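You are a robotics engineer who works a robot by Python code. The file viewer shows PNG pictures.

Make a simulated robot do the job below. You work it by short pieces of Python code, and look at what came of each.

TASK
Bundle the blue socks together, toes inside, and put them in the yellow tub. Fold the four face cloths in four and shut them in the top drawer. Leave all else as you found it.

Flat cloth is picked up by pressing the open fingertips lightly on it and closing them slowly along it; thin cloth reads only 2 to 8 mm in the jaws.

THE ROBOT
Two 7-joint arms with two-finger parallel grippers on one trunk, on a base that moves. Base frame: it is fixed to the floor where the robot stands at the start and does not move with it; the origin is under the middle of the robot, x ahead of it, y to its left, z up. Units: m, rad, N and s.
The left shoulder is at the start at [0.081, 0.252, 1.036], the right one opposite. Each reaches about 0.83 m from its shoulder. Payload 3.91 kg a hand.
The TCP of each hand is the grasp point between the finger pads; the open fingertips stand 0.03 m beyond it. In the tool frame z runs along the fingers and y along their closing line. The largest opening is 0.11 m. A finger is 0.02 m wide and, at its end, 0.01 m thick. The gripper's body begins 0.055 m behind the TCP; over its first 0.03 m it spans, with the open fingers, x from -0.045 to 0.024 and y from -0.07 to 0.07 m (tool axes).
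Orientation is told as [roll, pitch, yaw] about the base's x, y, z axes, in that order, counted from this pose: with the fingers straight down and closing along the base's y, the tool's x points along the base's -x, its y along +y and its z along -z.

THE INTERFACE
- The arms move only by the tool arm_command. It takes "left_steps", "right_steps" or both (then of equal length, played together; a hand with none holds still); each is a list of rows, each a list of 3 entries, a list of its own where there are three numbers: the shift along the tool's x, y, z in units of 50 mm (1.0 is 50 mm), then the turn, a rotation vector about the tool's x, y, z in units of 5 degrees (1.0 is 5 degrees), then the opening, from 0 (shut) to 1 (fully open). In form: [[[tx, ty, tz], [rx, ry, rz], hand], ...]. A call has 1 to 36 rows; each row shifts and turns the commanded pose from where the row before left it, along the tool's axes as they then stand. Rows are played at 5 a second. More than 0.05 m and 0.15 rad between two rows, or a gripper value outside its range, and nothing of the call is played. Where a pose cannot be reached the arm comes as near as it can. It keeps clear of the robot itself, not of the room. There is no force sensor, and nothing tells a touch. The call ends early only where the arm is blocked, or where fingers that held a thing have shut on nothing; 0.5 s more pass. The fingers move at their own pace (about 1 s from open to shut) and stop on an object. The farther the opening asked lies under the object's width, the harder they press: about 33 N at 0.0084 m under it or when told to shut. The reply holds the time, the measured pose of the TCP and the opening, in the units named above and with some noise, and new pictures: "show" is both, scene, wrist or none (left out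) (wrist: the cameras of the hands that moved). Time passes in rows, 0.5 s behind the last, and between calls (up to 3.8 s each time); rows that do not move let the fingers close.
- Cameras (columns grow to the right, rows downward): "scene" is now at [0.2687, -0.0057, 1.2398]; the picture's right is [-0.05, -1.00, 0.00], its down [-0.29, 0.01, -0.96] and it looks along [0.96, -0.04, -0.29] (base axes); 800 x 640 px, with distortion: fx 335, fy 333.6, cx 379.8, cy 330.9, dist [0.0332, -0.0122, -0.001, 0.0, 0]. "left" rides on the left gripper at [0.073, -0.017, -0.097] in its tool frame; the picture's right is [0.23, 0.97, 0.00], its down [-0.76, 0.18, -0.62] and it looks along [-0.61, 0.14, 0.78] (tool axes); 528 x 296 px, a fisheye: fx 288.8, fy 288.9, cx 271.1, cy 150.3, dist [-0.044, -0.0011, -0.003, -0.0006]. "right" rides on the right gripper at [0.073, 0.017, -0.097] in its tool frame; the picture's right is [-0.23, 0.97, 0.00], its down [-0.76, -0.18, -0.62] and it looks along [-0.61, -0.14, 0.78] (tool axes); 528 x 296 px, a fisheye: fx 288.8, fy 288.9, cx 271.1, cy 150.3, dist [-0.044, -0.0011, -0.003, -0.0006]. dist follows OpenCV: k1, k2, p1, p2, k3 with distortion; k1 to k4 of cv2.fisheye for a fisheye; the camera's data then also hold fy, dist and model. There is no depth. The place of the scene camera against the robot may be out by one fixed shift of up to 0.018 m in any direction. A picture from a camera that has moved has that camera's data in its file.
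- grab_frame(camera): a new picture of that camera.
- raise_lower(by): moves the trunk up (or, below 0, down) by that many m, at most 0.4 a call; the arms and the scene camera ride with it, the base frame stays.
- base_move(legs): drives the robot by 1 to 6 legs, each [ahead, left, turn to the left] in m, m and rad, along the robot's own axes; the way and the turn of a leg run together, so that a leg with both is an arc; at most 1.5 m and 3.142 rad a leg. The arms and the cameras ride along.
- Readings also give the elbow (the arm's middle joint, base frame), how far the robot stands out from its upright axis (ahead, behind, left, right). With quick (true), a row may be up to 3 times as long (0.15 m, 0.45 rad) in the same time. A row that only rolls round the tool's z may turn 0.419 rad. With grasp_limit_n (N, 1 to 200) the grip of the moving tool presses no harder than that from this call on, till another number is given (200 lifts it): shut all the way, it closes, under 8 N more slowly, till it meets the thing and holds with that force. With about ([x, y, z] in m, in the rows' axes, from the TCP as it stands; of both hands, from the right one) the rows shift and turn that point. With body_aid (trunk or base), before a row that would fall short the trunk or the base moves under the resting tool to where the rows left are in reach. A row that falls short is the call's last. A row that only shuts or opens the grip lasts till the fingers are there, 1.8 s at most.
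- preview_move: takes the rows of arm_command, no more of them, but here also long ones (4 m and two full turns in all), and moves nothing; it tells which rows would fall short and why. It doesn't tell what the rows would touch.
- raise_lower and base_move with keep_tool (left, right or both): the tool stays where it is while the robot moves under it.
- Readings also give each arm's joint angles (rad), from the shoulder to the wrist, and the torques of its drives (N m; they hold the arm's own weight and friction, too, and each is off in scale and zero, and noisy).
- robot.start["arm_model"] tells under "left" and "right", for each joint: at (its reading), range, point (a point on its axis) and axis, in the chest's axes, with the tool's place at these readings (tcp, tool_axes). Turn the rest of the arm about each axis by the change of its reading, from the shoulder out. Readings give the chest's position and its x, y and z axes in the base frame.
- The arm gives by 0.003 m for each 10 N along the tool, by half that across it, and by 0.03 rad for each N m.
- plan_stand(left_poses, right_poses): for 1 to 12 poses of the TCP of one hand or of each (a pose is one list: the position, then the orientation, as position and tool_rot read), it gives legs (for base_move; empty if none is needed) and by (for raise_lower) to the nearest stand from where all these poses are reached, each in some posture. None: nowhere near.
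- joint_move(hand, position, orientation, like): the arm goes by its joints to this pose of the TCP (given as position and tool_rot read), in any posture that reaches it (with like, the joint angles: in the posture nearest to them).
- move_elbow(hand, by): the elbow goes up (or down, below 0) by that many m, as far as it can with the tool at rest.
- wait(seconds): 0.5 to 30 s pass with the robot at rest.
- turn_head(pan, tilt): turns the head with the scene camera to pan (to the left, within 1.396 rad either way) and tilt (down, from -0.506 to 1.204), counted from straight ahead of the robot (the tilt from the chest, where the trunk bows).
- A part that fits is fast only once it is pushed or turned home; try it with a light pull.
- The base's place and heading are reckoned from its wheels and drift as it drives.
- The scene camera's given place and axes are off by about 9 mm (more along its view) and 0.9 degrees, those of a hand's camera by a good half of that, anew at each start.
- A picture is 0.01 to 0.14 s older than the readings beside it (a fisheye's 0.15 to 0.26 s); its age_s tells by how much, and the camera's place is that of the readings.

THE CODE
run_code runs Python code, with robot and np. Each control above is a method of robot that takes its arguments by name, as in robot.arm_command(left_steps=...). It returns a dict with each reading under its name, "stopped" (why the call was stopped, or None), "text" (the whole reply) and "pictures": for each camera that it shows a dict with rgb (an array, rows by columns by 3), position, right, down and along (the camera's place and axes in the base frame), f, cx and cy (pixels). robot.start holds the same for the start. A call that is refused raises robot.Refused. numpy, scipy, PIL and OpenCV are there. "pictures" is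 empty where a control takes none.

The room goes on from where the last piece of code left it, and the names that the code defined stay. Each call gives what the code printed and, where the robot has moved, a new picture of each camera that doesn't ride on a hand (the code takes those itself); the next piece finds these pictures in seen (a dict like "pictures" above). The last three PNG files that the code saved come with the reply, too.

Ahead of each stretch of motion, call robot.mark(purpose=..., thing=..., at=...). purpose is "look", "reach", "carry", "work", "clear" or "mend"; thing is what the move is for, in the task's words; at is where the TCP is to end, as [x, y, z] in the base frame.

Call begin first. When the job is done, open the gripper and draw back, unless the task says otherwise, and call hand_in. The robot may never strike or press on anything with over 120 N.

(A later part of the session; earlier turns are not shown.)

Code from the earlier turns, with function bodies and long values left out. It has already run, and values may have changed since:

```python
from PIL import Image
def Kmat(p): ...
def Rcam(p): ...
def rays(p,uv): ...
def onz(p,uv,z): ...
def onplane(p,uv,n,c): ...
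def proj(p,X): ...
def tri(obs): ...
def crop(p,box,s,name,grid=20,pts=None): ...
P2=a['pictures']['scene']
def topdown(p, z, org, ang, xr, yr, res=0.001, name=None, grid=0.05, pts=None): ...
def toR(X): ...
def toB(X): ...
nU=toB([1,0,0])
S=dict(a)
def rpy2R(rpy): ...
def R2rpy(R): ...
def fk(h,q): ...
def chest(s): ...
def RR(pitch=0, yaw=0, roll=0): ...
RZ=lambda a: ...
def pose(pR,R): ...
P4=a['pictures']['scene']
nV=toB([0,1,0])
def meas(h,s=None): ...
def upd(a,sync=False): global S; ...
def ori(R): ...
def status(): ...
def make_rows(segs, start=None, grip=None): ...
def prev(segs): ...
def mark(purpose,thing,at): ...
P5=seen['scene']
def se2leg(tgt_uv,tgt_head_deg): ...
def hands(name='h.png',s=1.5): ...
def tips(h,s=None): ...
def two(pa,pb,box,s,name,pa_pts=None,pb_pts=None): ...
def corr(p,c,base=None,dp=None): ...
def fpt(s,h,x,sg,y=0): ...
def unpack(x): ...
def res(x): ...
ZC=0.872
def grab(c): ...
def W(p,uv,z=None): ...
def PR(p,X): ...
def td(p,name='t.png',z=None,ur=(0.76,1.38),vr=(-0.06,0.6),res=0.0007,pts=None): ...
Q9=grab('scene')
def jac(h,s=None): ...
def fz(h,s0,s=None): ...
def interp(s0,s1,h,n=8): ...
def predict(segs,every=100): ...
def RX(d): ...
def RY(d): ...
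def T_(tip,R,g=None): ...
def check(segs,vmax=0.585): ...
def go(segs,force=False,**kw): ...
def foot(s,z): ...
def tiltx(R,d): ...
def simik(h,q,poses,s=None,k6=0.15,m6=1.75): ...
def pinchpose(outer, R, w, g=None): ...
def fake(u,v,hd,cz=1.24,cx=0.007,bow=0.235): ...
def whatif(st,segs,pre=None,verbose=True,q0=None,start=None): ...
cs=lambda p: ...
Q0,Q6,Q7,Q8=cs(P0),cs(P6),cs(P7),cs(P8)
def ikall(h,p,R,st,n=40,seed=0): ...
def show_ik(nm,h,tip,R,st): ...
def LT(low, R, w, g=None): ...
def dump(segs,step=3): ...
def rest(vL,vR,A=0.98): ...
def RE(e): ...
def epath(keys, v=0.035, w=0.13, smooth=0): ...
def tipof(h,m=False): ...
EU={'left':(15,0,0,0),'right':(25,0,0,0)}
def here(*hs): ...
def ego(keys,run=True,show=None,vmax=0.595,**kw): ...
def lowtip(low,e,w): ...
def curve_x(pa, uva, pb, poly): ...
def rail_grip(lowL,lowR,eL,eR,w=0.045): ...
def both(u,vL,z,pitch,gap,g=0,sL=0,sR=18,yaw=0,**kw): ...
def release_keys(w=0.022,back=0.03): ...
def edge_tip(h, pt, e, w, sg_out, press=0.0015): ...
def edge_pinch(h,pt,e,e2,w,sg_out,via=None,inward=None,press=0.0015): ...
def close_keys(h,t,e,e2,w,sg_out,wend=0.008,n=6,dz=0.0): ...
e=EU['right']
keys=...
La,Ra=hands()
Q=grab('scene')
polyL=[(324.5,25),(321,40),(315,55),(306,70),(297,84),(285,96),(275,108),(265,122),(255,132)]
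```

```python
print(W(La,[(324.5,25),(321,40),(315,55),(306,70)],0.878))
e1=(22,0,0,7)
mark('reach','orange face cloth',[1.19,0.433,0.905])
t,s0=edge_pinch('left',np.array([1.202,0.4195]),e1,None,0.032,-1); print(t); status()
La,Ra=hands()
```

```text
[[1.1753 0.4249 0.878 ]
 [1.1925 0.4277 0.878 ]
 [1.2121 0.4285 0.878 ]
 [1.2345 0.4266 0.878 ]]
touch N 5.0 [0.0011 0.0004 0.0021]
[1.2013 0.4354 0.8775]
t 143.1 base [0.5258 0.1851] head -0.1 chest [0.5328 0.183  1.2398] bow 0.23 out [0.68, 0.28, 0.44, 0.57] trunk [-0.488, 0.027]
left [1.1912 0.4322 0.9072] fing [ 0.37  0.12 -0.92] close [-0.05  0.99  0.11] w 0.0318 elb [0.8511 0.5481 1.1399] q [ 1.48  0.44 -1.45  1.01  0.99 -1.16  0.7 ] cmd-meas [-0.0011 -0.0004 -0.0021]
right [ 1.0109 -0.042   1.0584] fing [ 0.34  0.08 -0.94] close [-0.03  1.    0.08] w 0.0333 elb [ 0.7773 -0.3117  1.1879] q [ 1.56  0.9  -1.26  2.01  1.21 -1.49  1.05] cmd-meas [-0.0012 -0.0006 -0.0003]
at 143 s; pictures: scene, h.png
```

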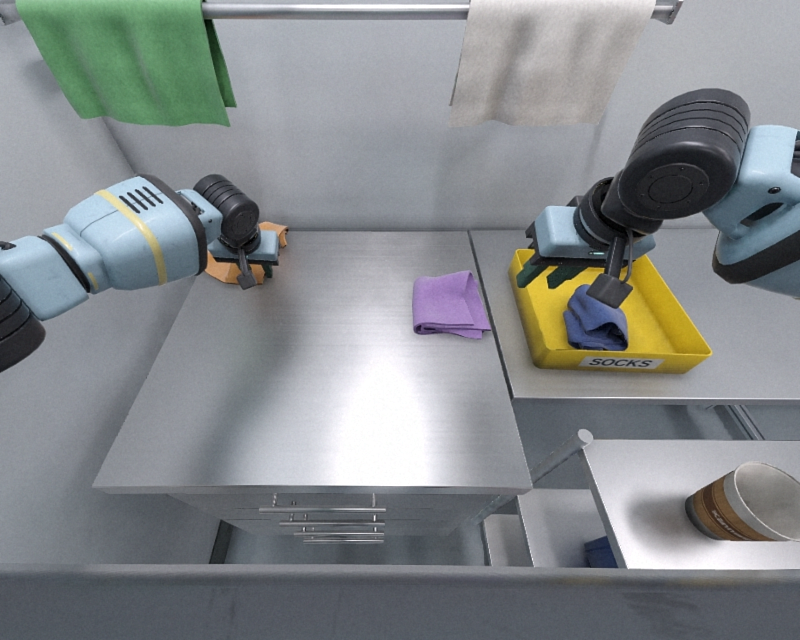

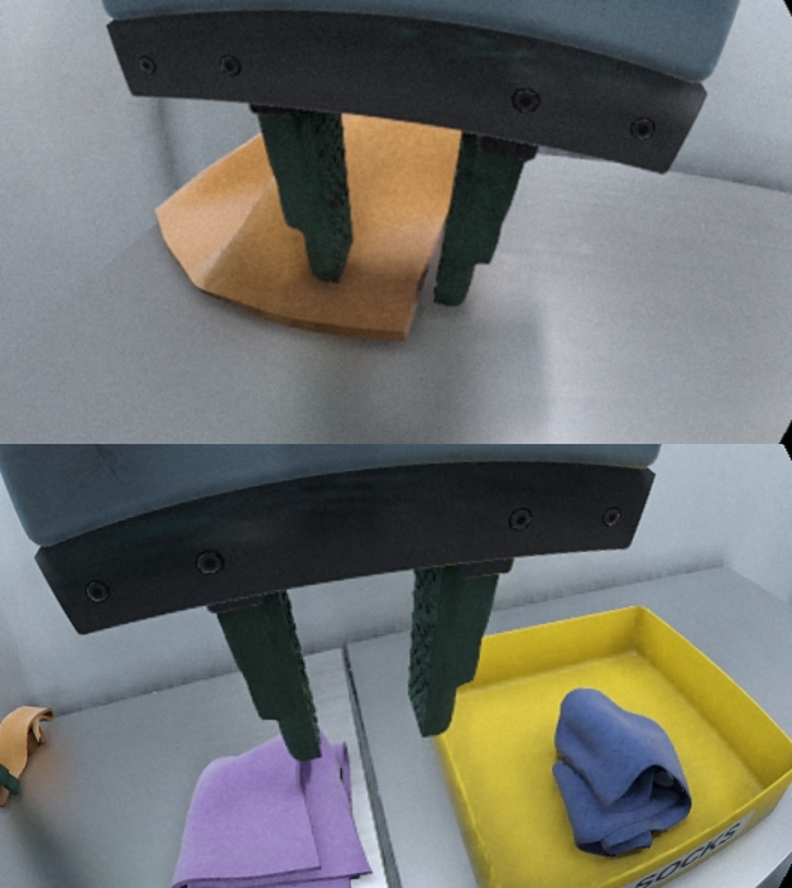

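```python
ego(close_keys('left',t,e1,(22,0,0,20),0.032,-1,wend=0.005,dz=0.0005)); print(S['left_gripper_width'],round(fz('left',s0),1),tipof('left',1))
mark('carry','orange face cloth',[1.08,0.29,1.25])
keys=[dict(left=([1.17,0.385,0.96],(24,0,-15,12),0),v=0.025),dict(left=([1.11,0.295,1.10],(34,0,-55,3),0),v=0.03),dict(left=([1.10,0.28,1.24],(48,0,-90,-3),0),v=0.03)]
predict(ego(keys,run=False,smooth=1)); ego(keys,smooth=1); status()
La,Ra=hands(); Q=grab('scene')
```

```text
0.0025 6.4 [1.2015 0.4495 0.8819]
left 17 rows; elbow end [0.841  0.5777 1.3221] vmax 0.578 zmin 1.149 wrist [0.9367 0.2916 1.387 ] q [ 2.09  0.53 -1.45  1.83  1.08 -1.48 -0.29] err 0.0000
t 149.0 base [0.5257 0.1851] head -0.1 chest [0.5329 0.183  1.24  ] bow 0.23 out [0.58, 0.28, 0.46, 0.57] trunk [-0.488, 0.027]
left [1.079  0.2814 1.2598] fing [ 0.74 -0.05 -0.67] close [0.67 0.   0.74] w 0.0025 elb [0.8414 0.5765 1.3249] q [ 2.09  0.52 -1.47  1.82  1.09 -1.48 -0.28] cmd-meas [-0.0013  0.0001  0.0002]
right [ 1.0111 -0.0422  1.0579] fing [ 0.34  0.08 -0.94] close [-0.03  1.    0.08] w 0.0333 elb [ 0.7773 -0.3117  1.1879] q [ 1.56  0.9  -1.26  2.01  1.21 -1.49  1.05] cmd-meas [-0.0013 -0.0004  0.0002]
at 150 s; pictures: scene, h.png
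```

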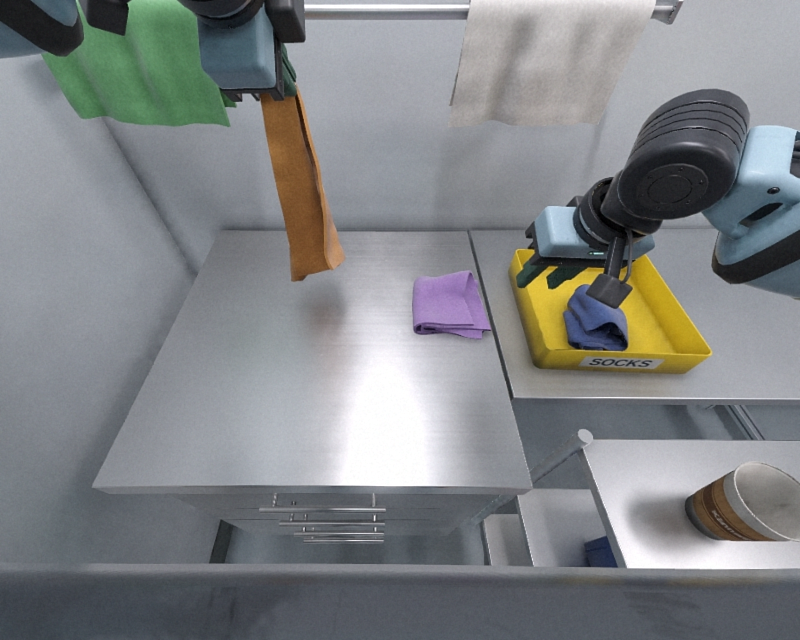

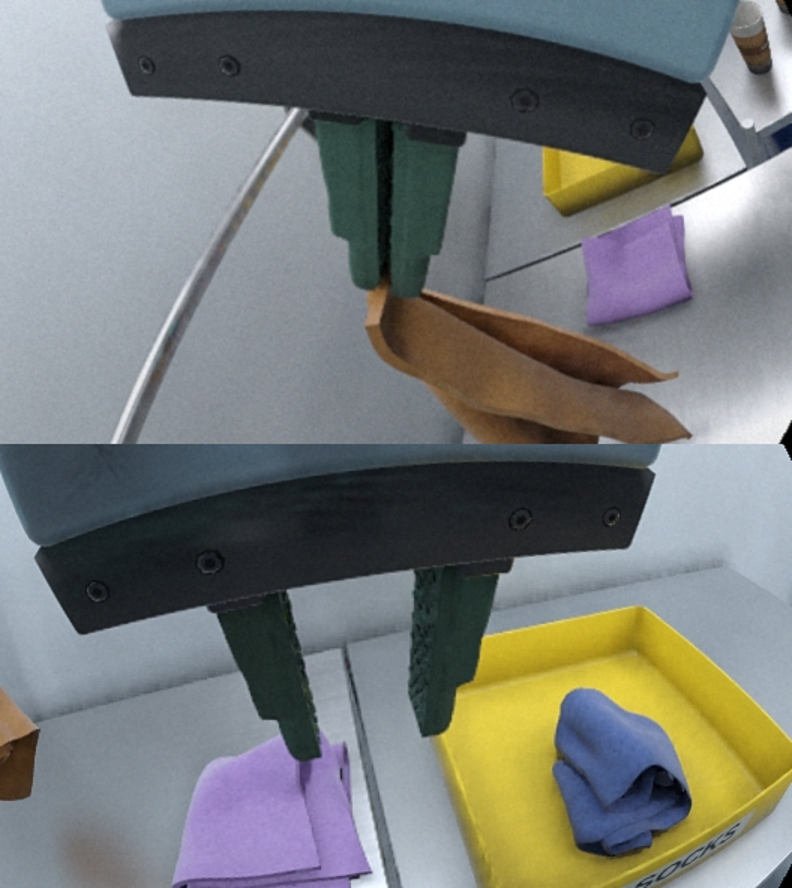

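```python
Q=grab('scene'); La=grab('left')
crop(Q,(240,70,380,300),5,'a.png',grid=20)
im=Image.fromarray(La['rgb']).crop((40,0,320,130)).resize((1400,650),Image.BICUBIC); 
crop(La,(40,0,320,130),5,'b.png')
print(toR(La['position']))
```

```text
[0.9967 0.3641 1.3111]
at 153 s; pictures: a.png, b.png
```

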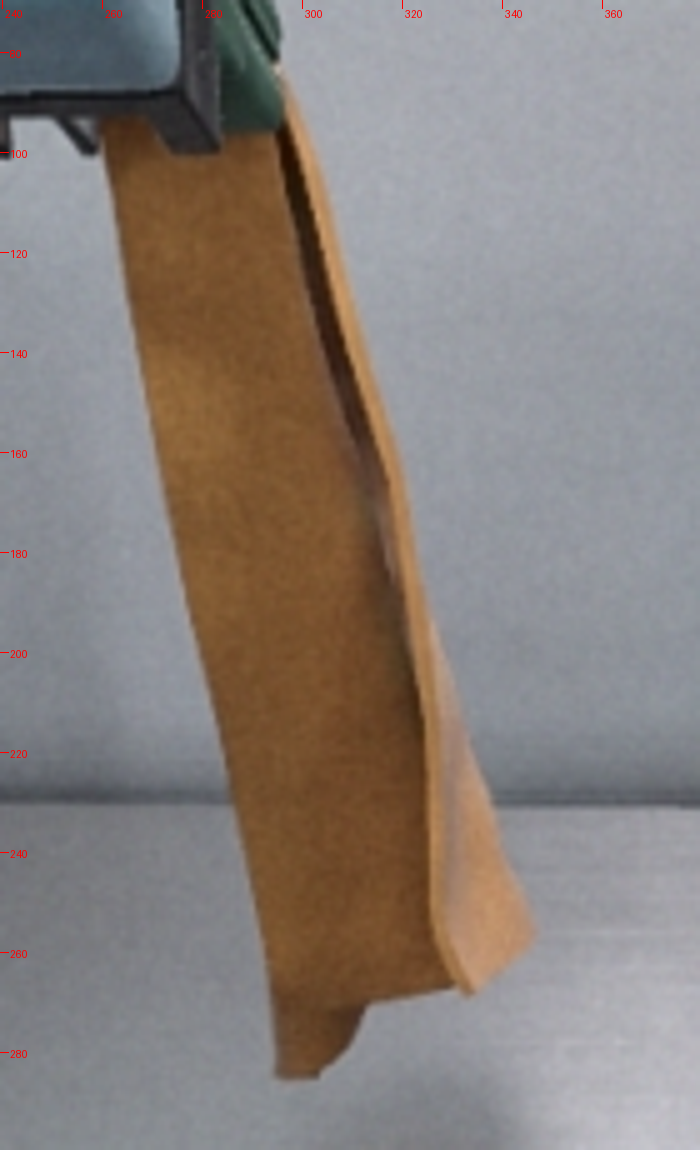

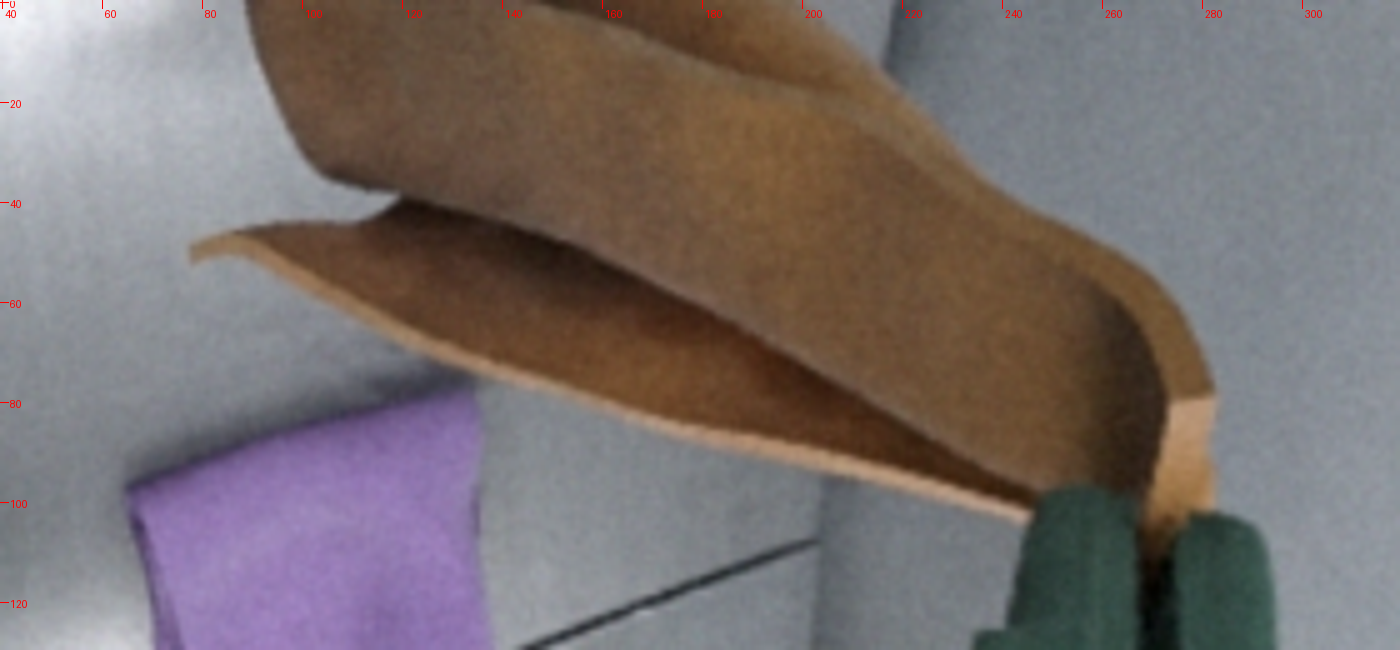

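```python
X,e=tri([(Q,(333,268)),(La,(78,50))]); print(toR(X),e)
polyL=[(78,50),(87,47.5),(100,55),(120,67),(150,78),(180,86),(215,94),(245,102)]
for uv in[(330,263),(327,255),(326,240),(325.5,220),(323,195),(319,165),(310,130),(301,100)]: print(uv,*curve_x(Q,uv,La,polyL))
print(toR(tri([(Q,(347,256)),(La,(112,44))])[0]),tri([(Q,(347,256)),(La,(112,44))])[1])
print(tipof('left',1))
```

```text
[1.0522 0.2497 1.0264] [0.0006, 0.0006]
(330, 263) [1.055  0.2531 1.034 ] 0.1
(327, 255) [1.0592 0.2565 1.0454] 0.2
(326, 240) [1.0651 0.2557 1.0673] 0.1
(325.5, 220) [1.0729 0.2536 1.0943] 0.1
(323, 195) [1.0837 0.2541 1.1243] 0.4
(319, 165) [1.098  0.2563 1.1561] 0.5
(310, 130) [1.1095 0.263  1.1916] 0.4
(301, 100) [1.1119 0.2684 1.2213] 12.3
[1.1002 0.2353 1.0074] [0.003, 0.003]
[1.1012 0.28   1.2397]
at 153 s; pictures: none, as the robot has not moved
```

```python
eg=(82,-4,0,0)
keys=[dict(right=([1.0,0.12,1.06],(55,0,0,0),0.38)),dict(right=([1.022,0.257,1.058],eg,0.38),v=0.03)]
sg=ego(keys,run=False,smooth=2); dump(sg,4); prev(sg)
mark('reach','corner of the orange face cloth',[1.05,0.255,1.05])
ego(keys,smooth=2); status()
Ra=grab('right'); Q=grab('scene'); La=grab('left')
E4=np.array([[1.0522,0.2497,1.0264],[1.0592,0.2565,1.0454],[1.0651,0.2557,1.0673],[1.0729,0.2536,1.0943],[1.0837,0.2541,1.1243]])
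crop(Ra,(130,0,430,230),4,'a.png',pts=PR(Ra,E4)); crop(La,(20,0,300,130),4,'b.png',pts=PR(La,E4))
```

```text
right 0 tcp [ 1.002 -0.01   1.063] elb [ 0.789 -0.3    1.185] wr [ 0.916 -0.023  1.232] [ 1.56  0.85 -1.29  2.12  1.06 -1.5   1.2 ] 0.000
right 4 tcp [0.979 0.118 1.075] elb [ 0.856 -0.188  1.162] wr [0.824 0.118 1.186] [ 1.56  0.46 -1.51  2.24  0.41 -1.79  1.61] 0.000
right 8 tcp [0.988 0.231 1.065] elb [ 0.877 -0.054  1.157] wr [0.804 0.242 1.109] [ 1.59  0.05 -1.78  1.91  0.02 -1.92  1.8 ] 0.000
right 9 tcp [0.992 0.259 1.062] elb [ 0.873 -0.022  1.153] wr [0.805 0.272 1.089] [ 1.58 -0.05 -1.83  1.78 -0.06 -1.93  1.82] 0.000
10 rows: every row is in reach
t 155.7 base [0.5257 0.185 ] head -0.1 chest [0.5337 0.1826 1.2394] bow 0.24 out [0.58, 0.28, 0.46, 0.31] trunk [-0.488, 0.027]
left [1.0793 0.2813 1.2599] fing [ 0.74 -0.05 -0.67] close [0.67 0.   0.74] w 0.0025 elb [0.8409 0.5774 1.3241] q [ 2.1   0.53 -1.46  1.83  1.09 -1.47 -0.28] cmd-meas [-0.0015  0.0003  0.0001]
right [0.9937 0.2597 1.0616] fing [ 0.99 -0.07 -0.14] close [ 0.07  1.   -0.01] w 0.0403 elb [ 0.8716 -0.0221  1.1429] q [ 1.55 -0.05 -1.8   1.78 -0.1  -1.92  1.78] cmd-meas [-0.0013 -0.0006  0.0006]
at 156 s; pictures: scene, a.png, b.png
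```

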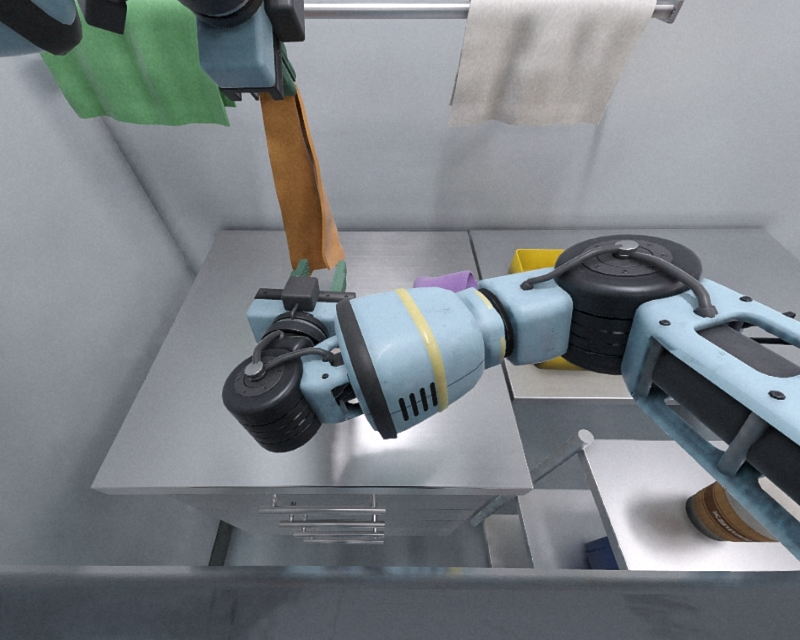

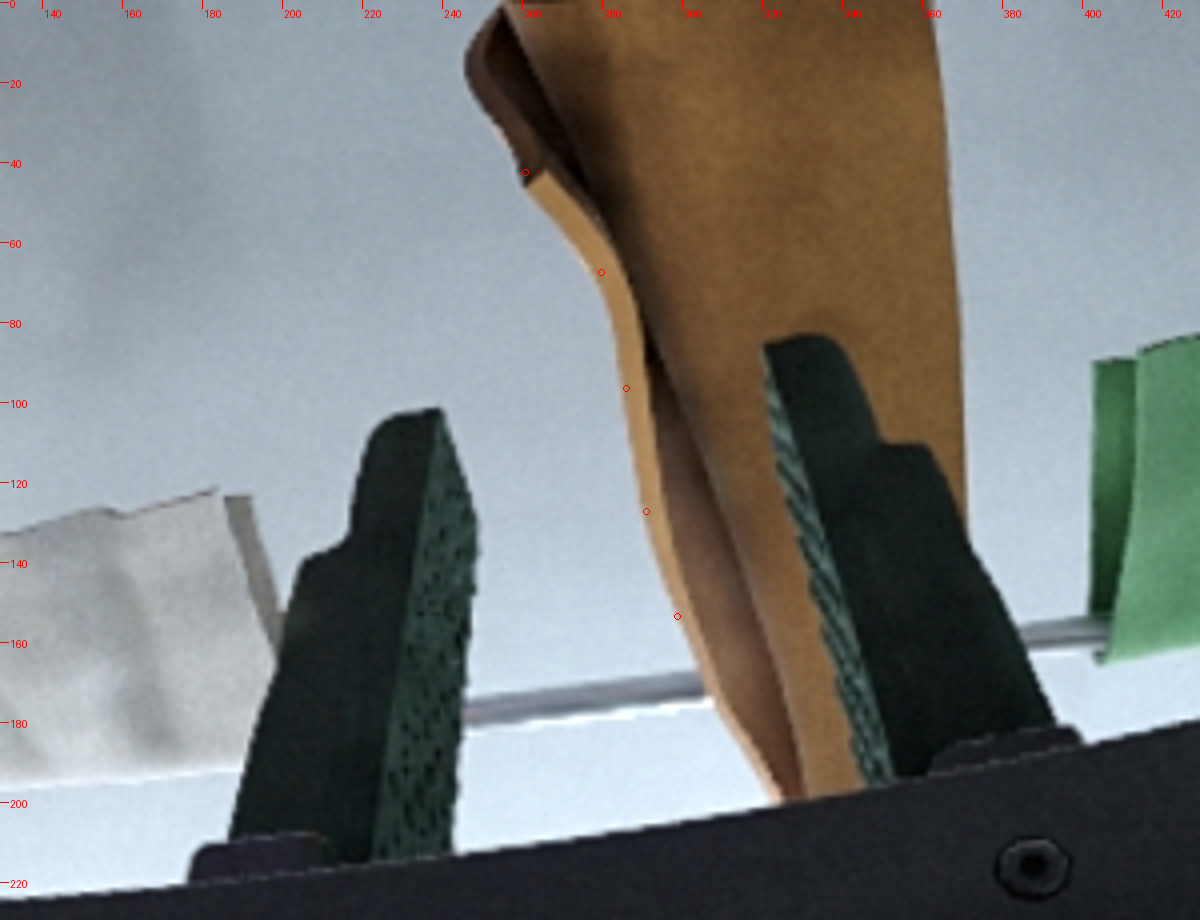

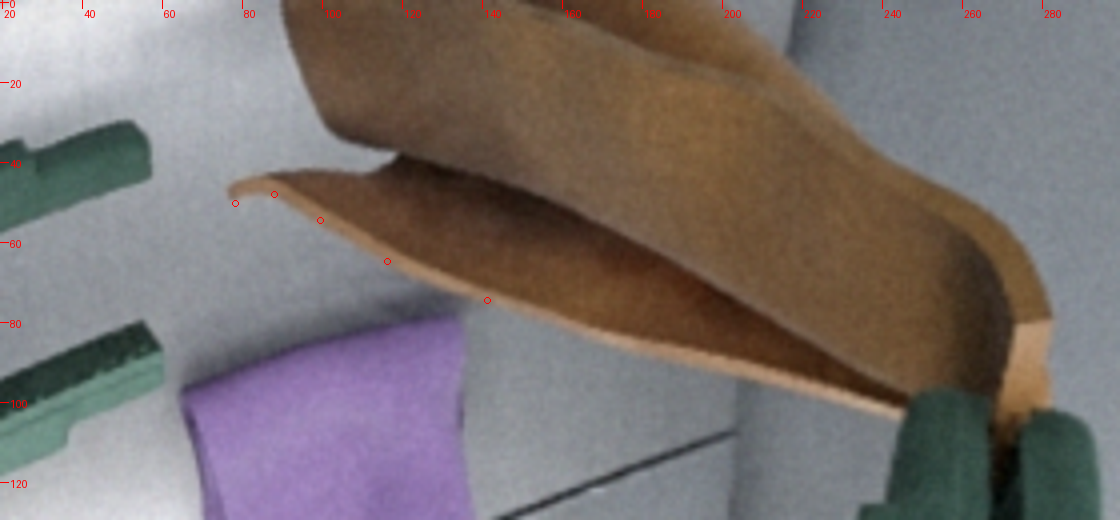

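```python
polyL=[(91,0),(93,12),(100,29),(106,34),(119,37)]
for uv in[(295,271),(303,271),(313,270),(322,268.5)]: print(uv,*curve_x(Q,uv,La,polyL))
polyL=[(119,37),(150,47),(180,62),(210,79),(245,98)]
for uv in[(265,20),(280,50),(295,90),(310,130),(322,165)]: print(uv,*curve_x(Ra,uv,La,polyL))
print(toR(tri([(Ra,(263,44)),(La,(77,47))])[0]))
```

```text
(295, 271) [1.0616 0.3099 1.0119] 12.5
(303, 271) [1.0696 0.3002 1.0049] 4.2
(313, 270) [1.0753 0.2857 1.002 ] 0.2
(322, 268.5) [1.08   0.2722 1.0011] 0.2
(265, 20) [1.1062 0.2472 1.0177] 0.1
(280, 50) [1.1032 0.2536 1.0428] 0.1
(295, 90) [1.108  0.2582 1.0788] 0.1
(310, 130) [1.1068 0.2646 1.1164] 0.3
(322, 165) [1.1045 0.2704 1.1526] 0.3
[1.0507 0.2524 1.0267]
at 156 s; pictures: none, as the robot has not moved
```

```python
ego([dict(right=([1.05,0.2555,1.053],eg,0.25),v=0.015),dict(right=([1.0745,0.2545,1.05],eg,0.25),v=0.01),dict(right=([1.0745,0.2545,1.05],eg,0),n=3),dict(n=3)]); status()
La,Ra=hands()
```

```text
t 159.6 base [0.5258 0.1851] head -0.1 chest [0.5337 0.1831 1.2396] bow 0.24 out [0.58, 0.28, 0.46, 0.31] trunk [-0.488, 0.027]
left [1.0794 0.2818 1.2596] fing [ 0.74 -0.05 -0.67] close [0.67 0.   0.74] w 0.0025 elb [0.8409 0.5774 1.3241] q [ 2.1   0.53 -1.46  1.83  1.09 -1.47 -0.28] cmd-meas [-0.0017 -0.0002  0.0004]
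right [1.0455 0.2568 1.0534] fing [ 0.99 -0.07 -0.14] close [ 0.07  1.   -0.01] w 0.0035 elb [ 0.8727 -0.0314  1.1451] q [ 1.56 -0.02 -1.79  1.64 -0.09 -1.76  1.79] cmd-meas [-0.0006 -0.0002  0.0008]
at 160 s; pictures: scene, h.png
```

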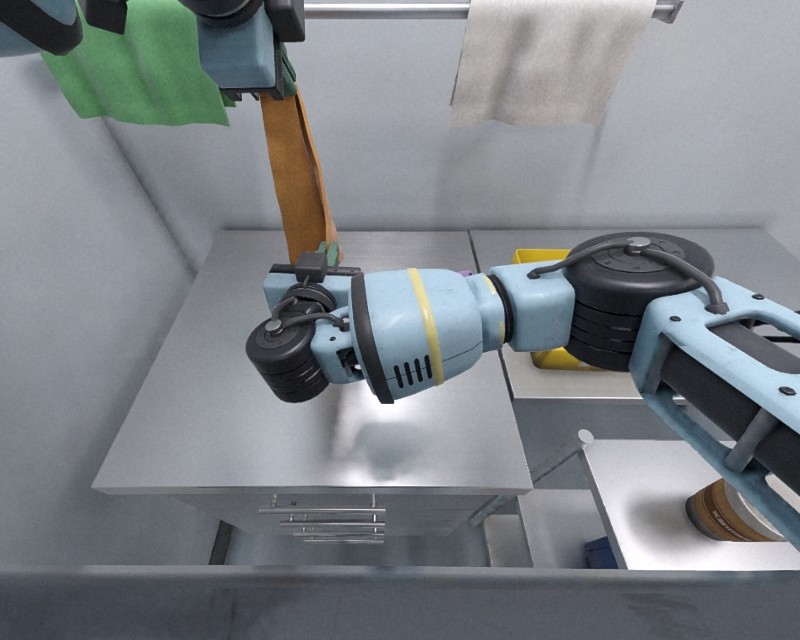

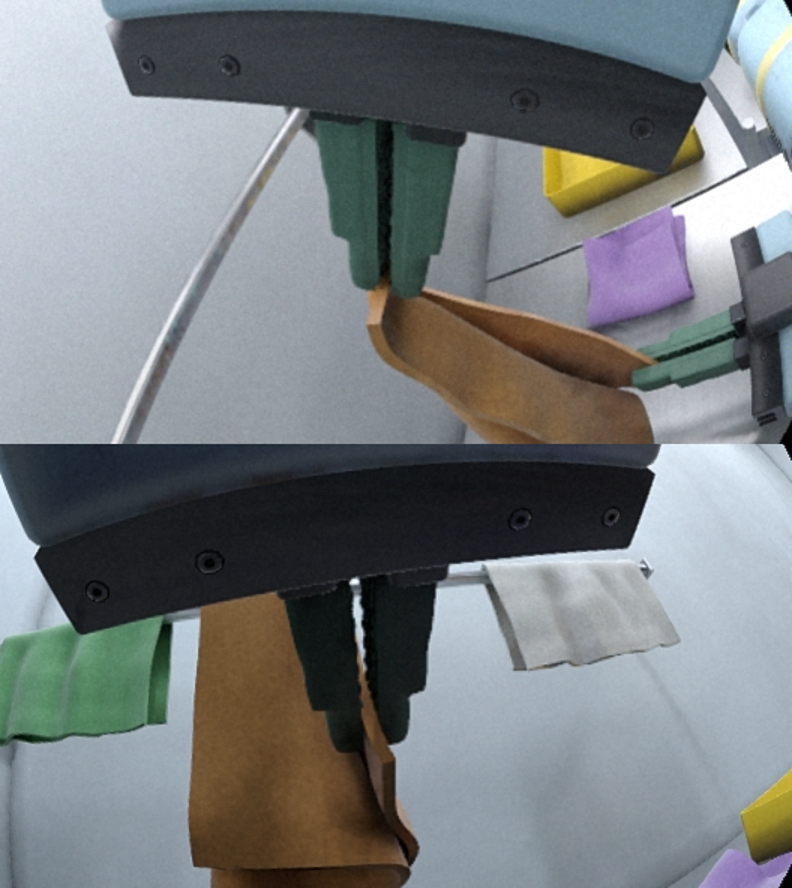

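```python
Q4,Q2,Q5=cs(P4),cs(P2),cs(P5)
print('door base',W(Q2,[(345,441),(135,622),(357,437)],0), W(Q7,[(245,535),(255,528)],0))
X=toR(onplane(Q4,[(418,223)],nV,0.612)); print(X,toR(onplane(Q4,[(432,223),(448,223)],nU,X[0,0])))
print('bar top',toR(tri([(Q4,(441,205)),(Q5,(470,348)),(Q6,(33,36))])[0]))
def pz(cz): 
    f=(1.24-cz)/(1.24-1.0473); return (cz,0.007+f*0.056,0.235+f*0.354)
def stand_report(st,keys,q0=None,start=None):
    sg=epath(keys); start={h:T_(keys[0][h][0],RE(keys[0][h][1]))[:2] for h in keys[0] if h in('left','right')}
    return whatif(st,sg,start=start,q0=q0)
qL=np.array([1.69,0.39,-2.12,1.46,-0.84,-1.63,0.74]); qR=np.array([1.68,0.3,-2.09,1.39,-1.01,-1.38,0.71])
for st in((0.526,0.185,0),(0.535,0.19,10)+pz(1.14),(0.535,0.19,18)+pz(1.14),(0.535,0.2,15)+pz(1.09),(0.535,0.19,15)):
    k=[both(1.17,0.4,1.14,128,0.18,sL=18,sR=35),both(1.2,0.6,1.14,128,0.17,sL=18,sR=35),both(1.257,0.61,1.157,128,0.17,sL=18,sR=35)]
    stand_report(st,k,q0=dict(left=qL,right=qR))
print(robot.plan_stand(left_poses=[pose(*T_([1.257,0.61,1.157],RE((128,0,-90,18)))[:2])],right_poses=[pose(*T_([1.257,0.44,1.157],RE((128,0,90,35)))[:2])])['text'])
```

```text
door base [[ 0.5141  0.5997  0.    ]
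 [-0.1883  0.607   0.    ]
 [ 0.5552  0.5806  0.    ]] [[0.4943 0.6052 0.    ]
 [0.5154 0.5759 0.    ]]
[[0.4637 0.612  1.2561]] [[0.4637 0.5754 1.2543]
 [0.4637 0.5391 1.2526]]
bar top [0.4618 0.5537 1.2726]
(0.526, 0.185, 0) left elb [0.832 0.61  1.18 ] vmax 0.646 zmin 1.171 wr [1.092 0.542 1.028] q [ 1.66  0.63 -2.04  1.02 -0.77 -1.36  1.16] err 0.000/0.000
(0.526, 0.185, 0) right elb [0.843 0.064 1.138] vmax 0.064 zmin 1.110 wr [1.059 0.273 1.066] q [ 1.48 -0.32 -1.57  0.52 -1.64 -0.74  0.94] err 0.071/0.071
(0.535, 0.19, 10, 1.14, 0.0360607161390763, 0.4187052413077323) left elb [0.816 0.642 1.122] vmax 0.677 zmin 1.112 wr [1.092 0.542 1.028] q [ 1.99  0.54 -1.93  1.18 -0.74 -1.24  0.97] err 0.000/0.000
(0.535, 0.19, 10, 1.14, 0.0360607161390763, 0.4187052413077323) right elb [0.945 0.069 1.125] vmax 0.069 zmin 1.125 wr [1.115 0.314 1.046] q [ 2.   -0.11 -1.98  0.82 -0.89 -0.88  0.73] err 0.000/0.000
(0.535, 0.19, 18, 1.14, 0.0360607161390763, 0.4187052413077323) left elb [0.802 0.605 1.111] vmax 0.653 zmin 1.105 wr [1.092 0.542 1.028] q [ 1.96  0.27 -1.91  0.92 -0.76 -1.13  1.05] err 0.000/0.000
(0.535, 0.19, 18, 1.14, 0.0360607161390763, 0.4187052413077323) right elb [0.989 0.048 1.14 ] vmax 0.048 zmin 1.140 wr [1.115 0.314 1.046] q [ 2.05  0.15 -1.98  1.11 -0.81 -0.99  0.57] err 0.000/0.000
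(0.535, 0.2, 15, 1.09, 0.05059107420861438, 0.510557861961598) left elb [0.81  0.651 1.088] vmax 0.688 zmin 1.079 wr [1.092 0.542 1.028] q [ 2.13  0.44 -1.83  1.18 -0.7  -1.16  0.87] err 0.000/0.000
(0.535, 0.2, 15, 1.09, 0.05059107420861438, 0.510557861961598) right elb [0.991 0.041 1.119] vmax 0.041 zmin 1.119 wr [1.115 0.314 1.046] q [ 2.23  0.14 -1.95  1.18 -0.74 -0.94  0.52] err 0.000/0.000
(0.535, 0.19, 15) left elb [0.805 0.521 1.14 ] vmax 0.605 zmin 1.140 wr [1.092 0.542 1.028] q [ 1.56  0.08 -2.04  0.38 -0.82 -1.11  1.38] err 0.000/0.000
(0.535, 0.19, 15) right elb [0.908 0.113 1.156] vmax 0.113 zmin 1.156 wr [1.115 0.314 1.046] q [ 1.61 -0.18 -2.14  0.46 -1.02 -0.94  0.99] err 0.000/0.000
legs: [[0.0, 0.075, 0.0], [0.0, 0.0, 0.262]]
by: -0.3
at 160 s; pictures: scene
```

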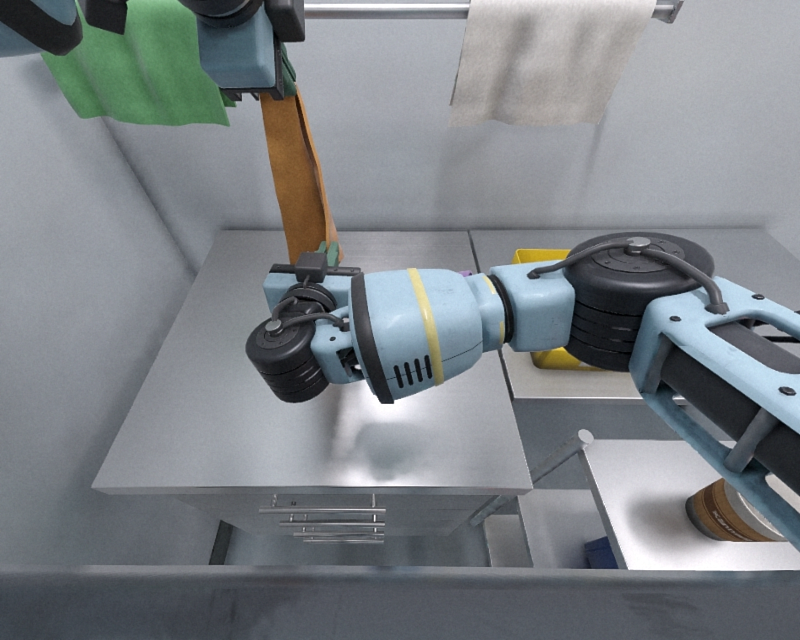

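```python
def lay_keys(A,vL,gap,sL,sR,yaw=0,L=0.243,p0=45):
    c,s=np.cos(np.radians(yaw)),np.sin(np.radians(yaw))
    f=lambda d,z,p,**kw: both(A+d*c,vL+d*s,z,p,gap,sL=sL,sR=sR,yaw=yaw,**kw)
    return [f(-0.015,ZC+L+0.03,p0,v=0.025),f(0.002,ZC+L-0.002,p0,v=0.015),f(0.105,ZC+L-0.112,36,v=0.018),f(0.055,ZC+0.083,38,v=0.016),f(0.008,ZC+0.018,38,v=0.014)]
for st in((0.526,0.185,0),(0.53,0.185,15),(0.53,0.175,15)):
    for A,vL,sL,yaw in((1.05,0.365,0,0),(1.05,0.365,12,0),(0.89,0.365,12,0),(0.89,0.22,0,0)):
        k=lay_keys(A,vL,0.195,sL,18,yaw,p0=45 if A>1 else 25)
        print(A,vL,sL); stand_report(st,[here('left','right')]+k)
```

```text
1.05 0.365 0
(0.526, 0.185, 0) left elb [0.808 0.636 1.158] vmax 0.661 zmin 1.158 wr [0.923 0.365 1.063] q [ 1.54  0.73 -1.78  1.93  0.54 -1.16 -0.06] err 0.000/0.000
(0.526, 0.185, 0) right elb [ 0.866 -0.172  1.183] vmax -0.044 zmin 1.159 wr [0.929 0.102 1.055] q [ 1.68  0.4  -1.97  1.77  0.56 -0.87  0.21] err 0.000/0.000
1.05 0.365 12
(0.526, 0.185, 0) left elb [0.839 0.594 1.169] vmax 0.622 zmin 1.169 wr [0.925 0.319 1.06 ] q [ 1.61  0.58 -1.88  1.87  0.58 -1.39  0.05] err 0.000/0.000
(0.526, 0.185, 0) right elb [ 0.866 -0.172  1.183] vmax -0.044 zmin 1.159 wr [0.929 0.102 1.055] q [ 1.68  0.4  -1.97  1.77  0.56 -0.87  0.21] err 0.000/0.000
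0.89 0.365 12
(0.526, 0.185, 0) left elb [0.841 0.593 1.18 ] vmax 0.627 zmin 1.180 wr [0.766 0.319 1.06 ] q [ 1.67  0.57 -2.15  2.36  0.48 -1.69  0.49] err 0.000/0.000
(0.526, 0.185, 0) right elb [ 0.839 -0.193  1.115] vmax -0.044 zmin 1.115 wr [0.769 0.102 1.055] q [ 1.44  0.46 -1.89  2.25  0.27 -1.35  0.34] err 0.000/0.000
0.89 0.22 0
(0.526, 0.185, 0) left elb [0.872 0.493 1.157] vmax 0.577 zmin 1.157 wr [0.763 0.22  1.063] q [ 1.61  0.26 -2.01  2.19  0.53 -1.63  0.54] err 0.000/0.000
(0.526, 0.185, 0) right elb [ 0.738 -0.334  1.153] vmax -0.053 zmin 1.153 wr [ 0.769 -0.043  1.055] q [ 1.44  1.   -1.93  2.42  0.18 -1.04  0.17] err 0.004/0.000
1.05 0.365 0
(0.53, 0.185, 15) left elb [0.76  0.612 1.151] vmax 0.643 zmin 1.151 wr [0.923 0.365 1.063] q [ 1.56  0.4  -1.78  1.69  0.63 -1.07 -0.22] err 0.000/0.000
(0.53, 0.185, 15) right elb [ 0.899 -0.198  1.119] vmax -0.043 zmin 1.095 wr [0.929 0.102 1.055] q [ 1.34  0.78 -1.6   2.03  0.41 -1.12  0.1 ] err 0.000/0.000
1.05 0.365 12
(0.53, 0.185, 15) left elb [0.787 0.573 1.168] vmax 0.606 zmin 1.168 wr [0.925 0.319 1.06 ] q [ 1.63  0.26 -1.88  1.63  0.64 -1.27 -0.09] err 0.000/0.000
(0.53, 0.185, 15) right elb [ 0.899 -0.198  1.119] vmax -0.043 zmin 1.095 wr [0.929 0.102 1.055] q [ 1.34  0.78 -1.6   2.03  0.41 -1.12  0.1 ] err 0.000/0.000
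0.89 0.365 12
(0.53, 0.185, 15) left elb [0.767 0.608 1.168] vmax 0.626 zmin 1.168 wr [0.765 0.319 1.06 ] q [ 1.64  0.38 -2.04  2.2   0.5  -1.58  0.27] err 0.000/0.000
(0.53, 0.185, 15) right elb [ 0.54  -0.047  0.911] vmax 0.115 zmin 0.904 wr [0.769 0.102 1.055] q [-0.08 -0.04 -0.44  2.43 -0.25 -1.43 -1.13] err 0.153/0.000
0.89 0.22 0
(0.53, 0.185, 15) left elb [0.808 0.509 1.161] vmax 0.558 zmin 1.161 wr [0.763 0.22  1.063] q [ 1.62  0.06 -1.99  2.04  0.55 -1.49  0.37] err 0.000/0.000
(0.53, 0.185, 15) right elb [ 0.516 -0.159  0.936] vmax 0.112 zmin 0.917 wr [ 0.783 -0.042  1.037] q [-0.27  0.22  0.04  2.51  0.27 -1.28 -1.24] err 0.218/0.023
1.05 0.365 0
(0.53, 0.175, 15) left elb [0.755 0.609 1.151] vmax 0.640 zmin 1.151 wr [0.923 0.365 1.063] q [ 1.55  0.43 -1.77  1.7   0.63 -1.06 -0.24] err 0.000/0.000
(0.53, 0.175, 15) right elb [ 0.903 -0.199  1.117] vmax -0.043 zmin 1.095 wr [0.929 0.102 1.055] q [ 1.35  0.75 -1.61  2.01  0.41 -1.13  0.11] err 0.000/0.000
1.05 0.365 12
(0.53, 0.175, 15) left elb [0.783 0.571 1.167] vmax 0.604 zmin 1.167 wr [0.925 0.319 1.06 ] q [ 1.62  0.29 -1.88  1.64  0.63 -1.26 -0.1 ] err 0.000/0.000
(0.53, 0.175, 15) right elb [ 0.903 -0.199  1.117] vmax -0.043 zmin 1.095 wr [0.929 0.102 1.055] q [ 1.35  0.75 -1.61  2.01  0.41 -1.13  0.11] err 0.000/0.000
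0.89 0.365 12
(0.53, 0.175, 15) left elb [0.76  0.609 1.165] vmax 0.625 zmin 1.165 wr [0.765 0.319 1.06 ] q [ 1.62  0.42 -2.03  2.21  0.48 -1.58  0.24] err 0.000/0.000
(0.53, 0.175, 15) right elb [ 0.548 -0.056  0.909] vmax 0.104 zmin 0.904 wr [0.769 0.102 1.055] q [-0.05 -0.04 -0.47  2.41 -0.27 -1.44 -1.1 ] err 0.150/0.000
0.89 0.22 0
(0.53, 0.175, 15) left elb [0.804 0.51  1.159] vmax 0.556 zmin 1.159 wr [0.763 0.22  1.063] q [ 1.61  0.09 -1.99  2.06  0.54 -1.49  0.36] err 0.000/0.000
(0.53, 0.175, 15) right elb [ 0.526 -0.181  0.937] vmax 0.101 zmin 0.917 wr [ 0.783 -0.042  1.038] q [-0.25  0.27 -0.03  2.51  0.22 -1.28 -1.16] err 0.204/0.022
at 160 s; pictures: none, as the robot has not moved
```

```python
g2=0.19
keys=[dict(left=([1.06,0.275,1.235],(46,0,-90,-4),0),right=([1.03,0.16,1.09],(66,0,40,5),0),v=0.022),
      dict(left=([1.0,0.25,1.20],(43,0,-90,-6),0),right=([0.99,0.075,1.145],(50,0,75,9),0),v=0.022),
      both(0.96,0.23,1.17,40,g2,sL=-6,sR=10,v=0.022)]
sg=ego(keys,run=False,smooth=1); dump(sg,4); prev(sg)
rows,traj=make_rows(sg); print([round(float(np.linalg.norm(a[0]+0.03*a[1][:,2]-b[0]-0.03*b[1][:,2])),3) for a,b in zip(traj['left'],traj['right'])])
```

```text
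left 0 tcp [1.071 0.281 1.259] elb [0.84  0.58  1.325] wr [0.931 0.291 1.387] [ 2.1   0.54 -1.46  1.86  1.09 -1.48 -0.27] 0.000
left 4 tcp [1.045 0.278 1.257] elb [0.837 0.585 1.326] wr [0.908 0.291 1.387] [ 2.1   0.55 -1.44  1.94  1.13 -1.52 -0.22] 0.000
left 8 tcp [1.009 0.265 1.239] elb [0.839 0.584 1.323] wr [0.876 0.282 1.374] [ 2.09  0.55 -1.44  2.05  1.15 -1.56 -0.12] 0.000
left 12 tcp [0.967 0.246 1.212] elb [0.846 0.573 1.318] wr [0.84  0.266 1.353] [ 2.07  0.51 -1.44  2.17  1.17 -1.6   0.03] 0.000
left 14 tcp [0.941 0.233 1.193] elb [0.853 0.559 1.314] wr [0.819 0.253 1.338] [ 2.05  0.47 -1.45  2.22  1.18 -1.63  0.12] 0.000
right 0 tcp [1.038 0.24  1.062] elb [ 0.879 -0.053  1.16 ] wr [0.851 0.248 1.097] [ 1.6   0.04 -1.79  1.75 -0.02 -1.76  1.68] 0.000
right 4 tcp [1.01  0.174 1.094] elb [ 0.881 -0.136  1.228] wr [0.833 0.162 1.163] [ 1.81  0.29 -1.81  2.11  0.28 -1.67  1.28] 0.000
right 8 tcp [0.985 0.114 1.133] elb [ 0.85  -0.21   1.296] wr [0.825 0.091 1.233] [ 2.03  0.53 -1.8   2.31  0.62 -1.49  0.85] 0.000
right 12 tcp [0.958 0.058 1.174] elb [ 0.792 -0.277  1.342] wr [0.822 0.028 1.302] [ 2.25  0.76 -1.78  2.38  1.03 -1.3   0.29] 0.000
right 14 tcp [0.941 0.035 1.193] elb [ 0.763 -0.301  1.353] wr [0.821 0.002 1.336] [ 2.35  0.86 -1.76  2.38  1.27 -1.26 -0.02] 0.000
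15 rows: every row is in reach
[0.193, 0.189, 0.186, 0.184, 0.183, 0.185, 0.185, 0.182, 0.179, 0.177, 0.178, 0.18, 0.182, 0.184, 0.186, 0.19]
at 160 s; pictures: scene
```

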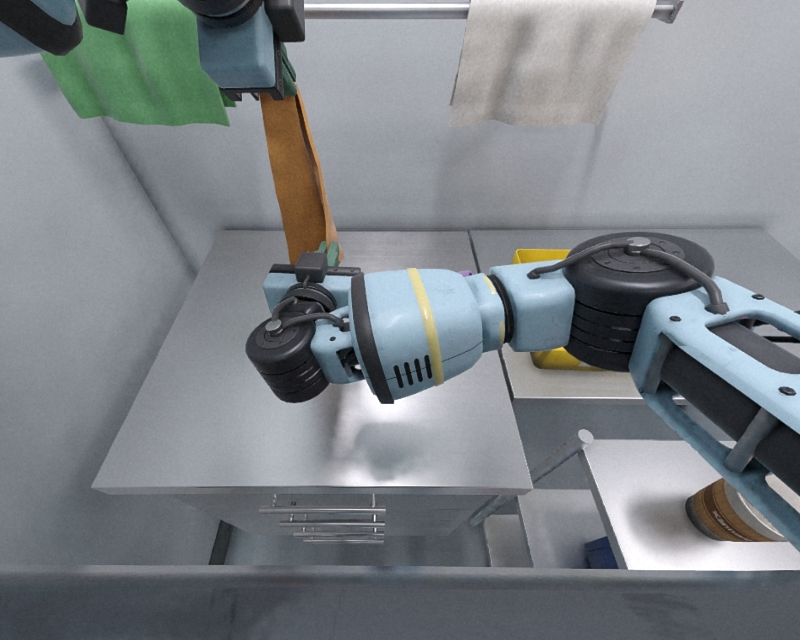

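```python
def clear_left(pts):
    # pts: joint points (room frame); least clearance of the left arm to wall, door, frame, bar
    sh,el,wr=pts[1],pts[3],pts[5]; best=9
    for a_,b_,r0,r1 in((sh,el,0.06,0.06),(el,el,0.078,0.078),(el,wr,0.05,0.075)):
        for f in np.linspace(0,1,9):
            p=a_+(b_-a_)*f; r=r0+(r1-r0)*f
            box=lambda u1,v0: np.hypot(max(p[0]-u1,0),max(v0-p[1],0))
            d=min(0.705-p[1],box(0.51,0.607),np.hypot(max(p[0]-0.57,0.5-p[0],0),max(0.578-p[1],0)),np.sqrt((p[0]-0.462)**2+(p[1]-0.555)**2+max(p[2]-1.275,0)**2)-0.017)
            best=min(best,d-r)
    return best
def check(segs,vmax=0.595):
    rows,traj=make_rows(segs)
    for h in traj:
        o=simik(h,S[h+'_joint angles'],traj[h][1:]); E=np.array([x[1][3] for x in o]); err=max(x[2] for x in o)
        cl=min(clear_left(x[1]) for x in o) if h=='left' else 1
        low=[(e[2]<0.97 and e[0]>0.70) or e[2]<0.93 for e in E]
        if cl<0.627-vmax-0.008 or any(low) or err>0.004: print('CHECK',h,'clear %.3f elbow vmax %.3f zmin %.3f err %.4f'%(cl,E[:,1].max(),E[:,2].min(),err)); return False
    return True
keys=[dict(left=([1.07,0.275,1.235],(46,0,-90,-4),0),right=([1.04,0.16,1.09],(66,0,40,5),0),v=0.022),
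      dict(left=([1.02,0.25,1.20],(43,0,-90,-6),0),right=([1.01,0.075,1.145],(50,0,75,9),0),v=0.022),
      both(0.985,0.23,1.17,42,g2,sL=-6,sR=10,v=0.022)]
mark('carry','orange face cloth',[0.965,0.04,1.19])
ego(keys,smooth=1); status()
La,Ra=hands(); Q=grab('scene')
```

```text
t 163.3 base [0.5257 0.1851] head -0.1 chest [0.534  0.1831 1.2391] bow 0.24 out [0.47, 0.28, 0.44, 0.55] trunk [-0.488, 0.027]
left [0.967  0.234  1.1917] fing [ 0.67 -0.1  -0.74] close [0.74 0.   0.67] w 0.0025 elb [0.8533 0.5608 1.3079] q [ 2.04  0.47 -1.48  2.16  1.12 -1.6   0.07] cmd-meas [-0.002  -0.0009  0.0005]
right [0.9661 0.0358 1.1917] fing [ 0.66  0.17 -0.73] close [-0.74 -0.   -0.67] w 0.0027 elb [ 0.7687 -0.2957  1.3539] q [ 2.35  0.83 -1.81  2.32  1.22 -1.22 -0.04] cmd-meas [-0.0009 -0.001   0.0003]
at 164 s; pictures: scene, h.png
```

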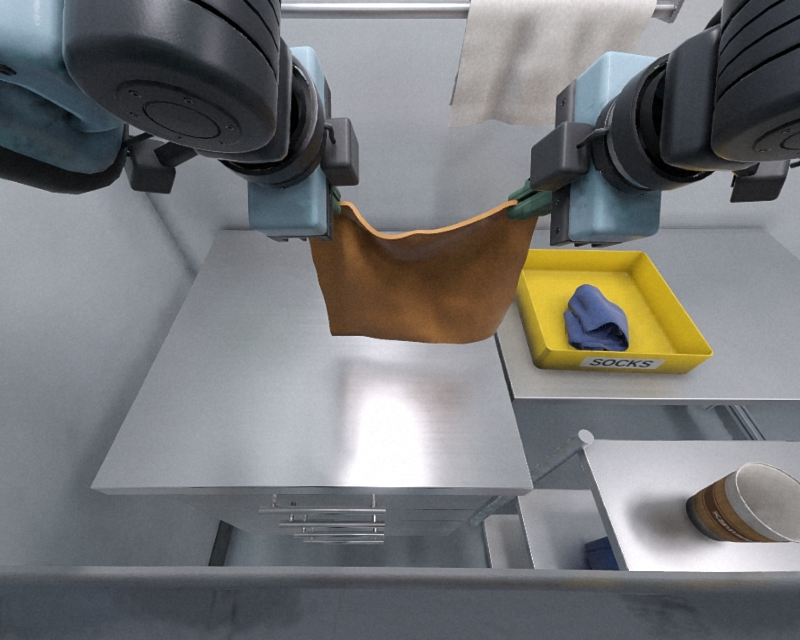

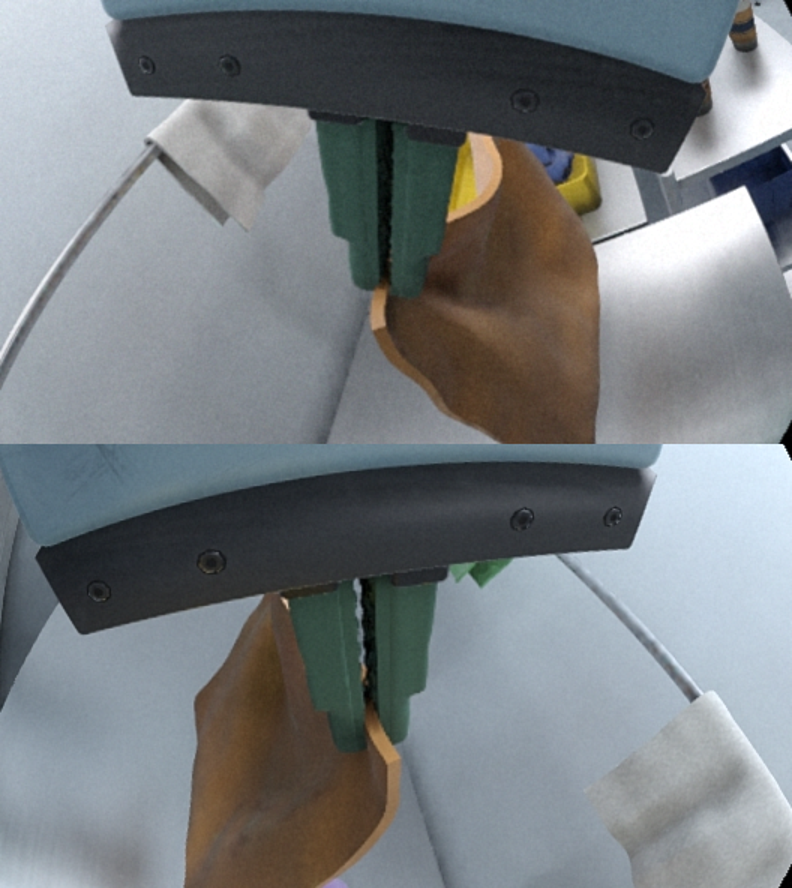

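```python
print(toR(onplane(Q,[(331,335),(400,339),(460,344),(495,334)],nU,0.995)))
def drive(u,v,hd,keep=None):
    b=np.array(S['robot x, y, heading']); kw={'keep_tool':keep} if keep else {}
    a=upd(robot.base_move(legs=[se2leg([u,v],hd)],**kw),True)
    if not keep:
        d=np.degrees(S['robot x, y, heading'][2]-b[2])
        for h in EU: EU[h]=(EU[h][0],EU[h][1]+d,EU[h][2],EU[h][3])
    return a
mark('carry','orange face cloth',[0.825,0.03,1.19])
drive(0.385,0.175,0); status()
print(tipof('left'),tipof('right'))
```

```text
[[ 0.995   0.2569  0.9372]
 [ 0.995   0.1468  0.9275]
 [ 0.995   0.048   0.9145]
 [ 0.995  -0.0014  0.942 ]]
t 166.5 base [0.3883 0.172 ] head 0.3 chest [0.3954 0.1724 1.239 ] bow 0.24 out [0.47, 0.28, 0.44, 0.55] trunk [-0.487, 0.027]
left [0.828  0.2244 1.1917] fing [ 0.67 -0.1  -0.74] close [0.74 0.01 0.67] w 0.0025 elb [0.7128 0.5503 1.3089] q [ 2.04  0.47 -1.47  2.16  1.12 -1.6   0.07] cmd-meas [0. 0. 0.]
right [0.8284 0.0266 1.1913] fing [ 0.66  0.17 -0.73] close [-0.74 -0.   -0.67] w 0.0027 elb [ 0.6308 -0.3052  1.354 ] q [ 2.35  0.83 -1.81  2.32  1.22 -1.22 -0.04] cmd-meas [0. 0. 0.]
[0.848  0.2214 1.1695] [0.8481 0.0318 1.1693]
at 167 s; pictures: scene
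```

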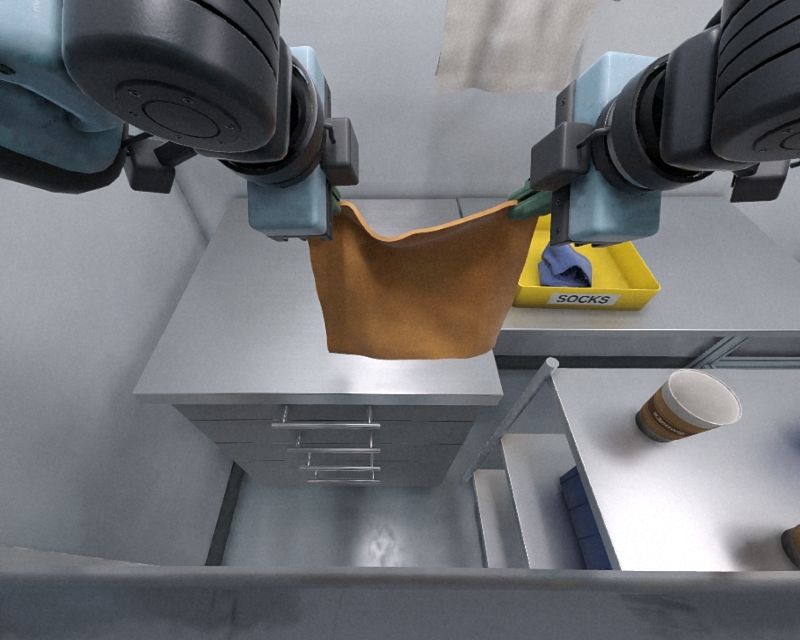

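```python
Q=grab('scene'); print(W(Q,[(134,393),(503,396)],ZC))
g2=0.203
ego([both(0.845,0.223,1.15,42,g2,sL=-6,sR=10,v=0.008)]); status()
Q=grab('scene'); La,Ra=hands(); crop(Q,(290,180,560,400),4,'a.png')
```

```text
[[ 0.7845  0.5625  0.872 ]
 [ 0.7846 -0.0277  0.872 ]]
CHECK left clear 0.019 elbow vmax 0.554 zmin 1.298 err 0.0001
Traceback (most recent call last):
  File "code78", line 4, in <module>
    ego([both(0.845,0.223,1.15,42,g2,sL=-6,sR=10,v=0.008)]); status()
    ~~~^^^^^^^^^^^^^^^^^^^^^^^^^^^^^^^^^^^^^^^^^^^^^^^^^^^^
  File "code50", line 30, in ego
    if not check(sg,vmax): raise RuntimeError('guard: not moved')
                           ^^^^^^^^^^^^^^^^^^^^^^^^^^^^^^^^^^^^^^
RuntimeError: guard: not moved
at 171 s; pictures: none, as the robot has not moved
```

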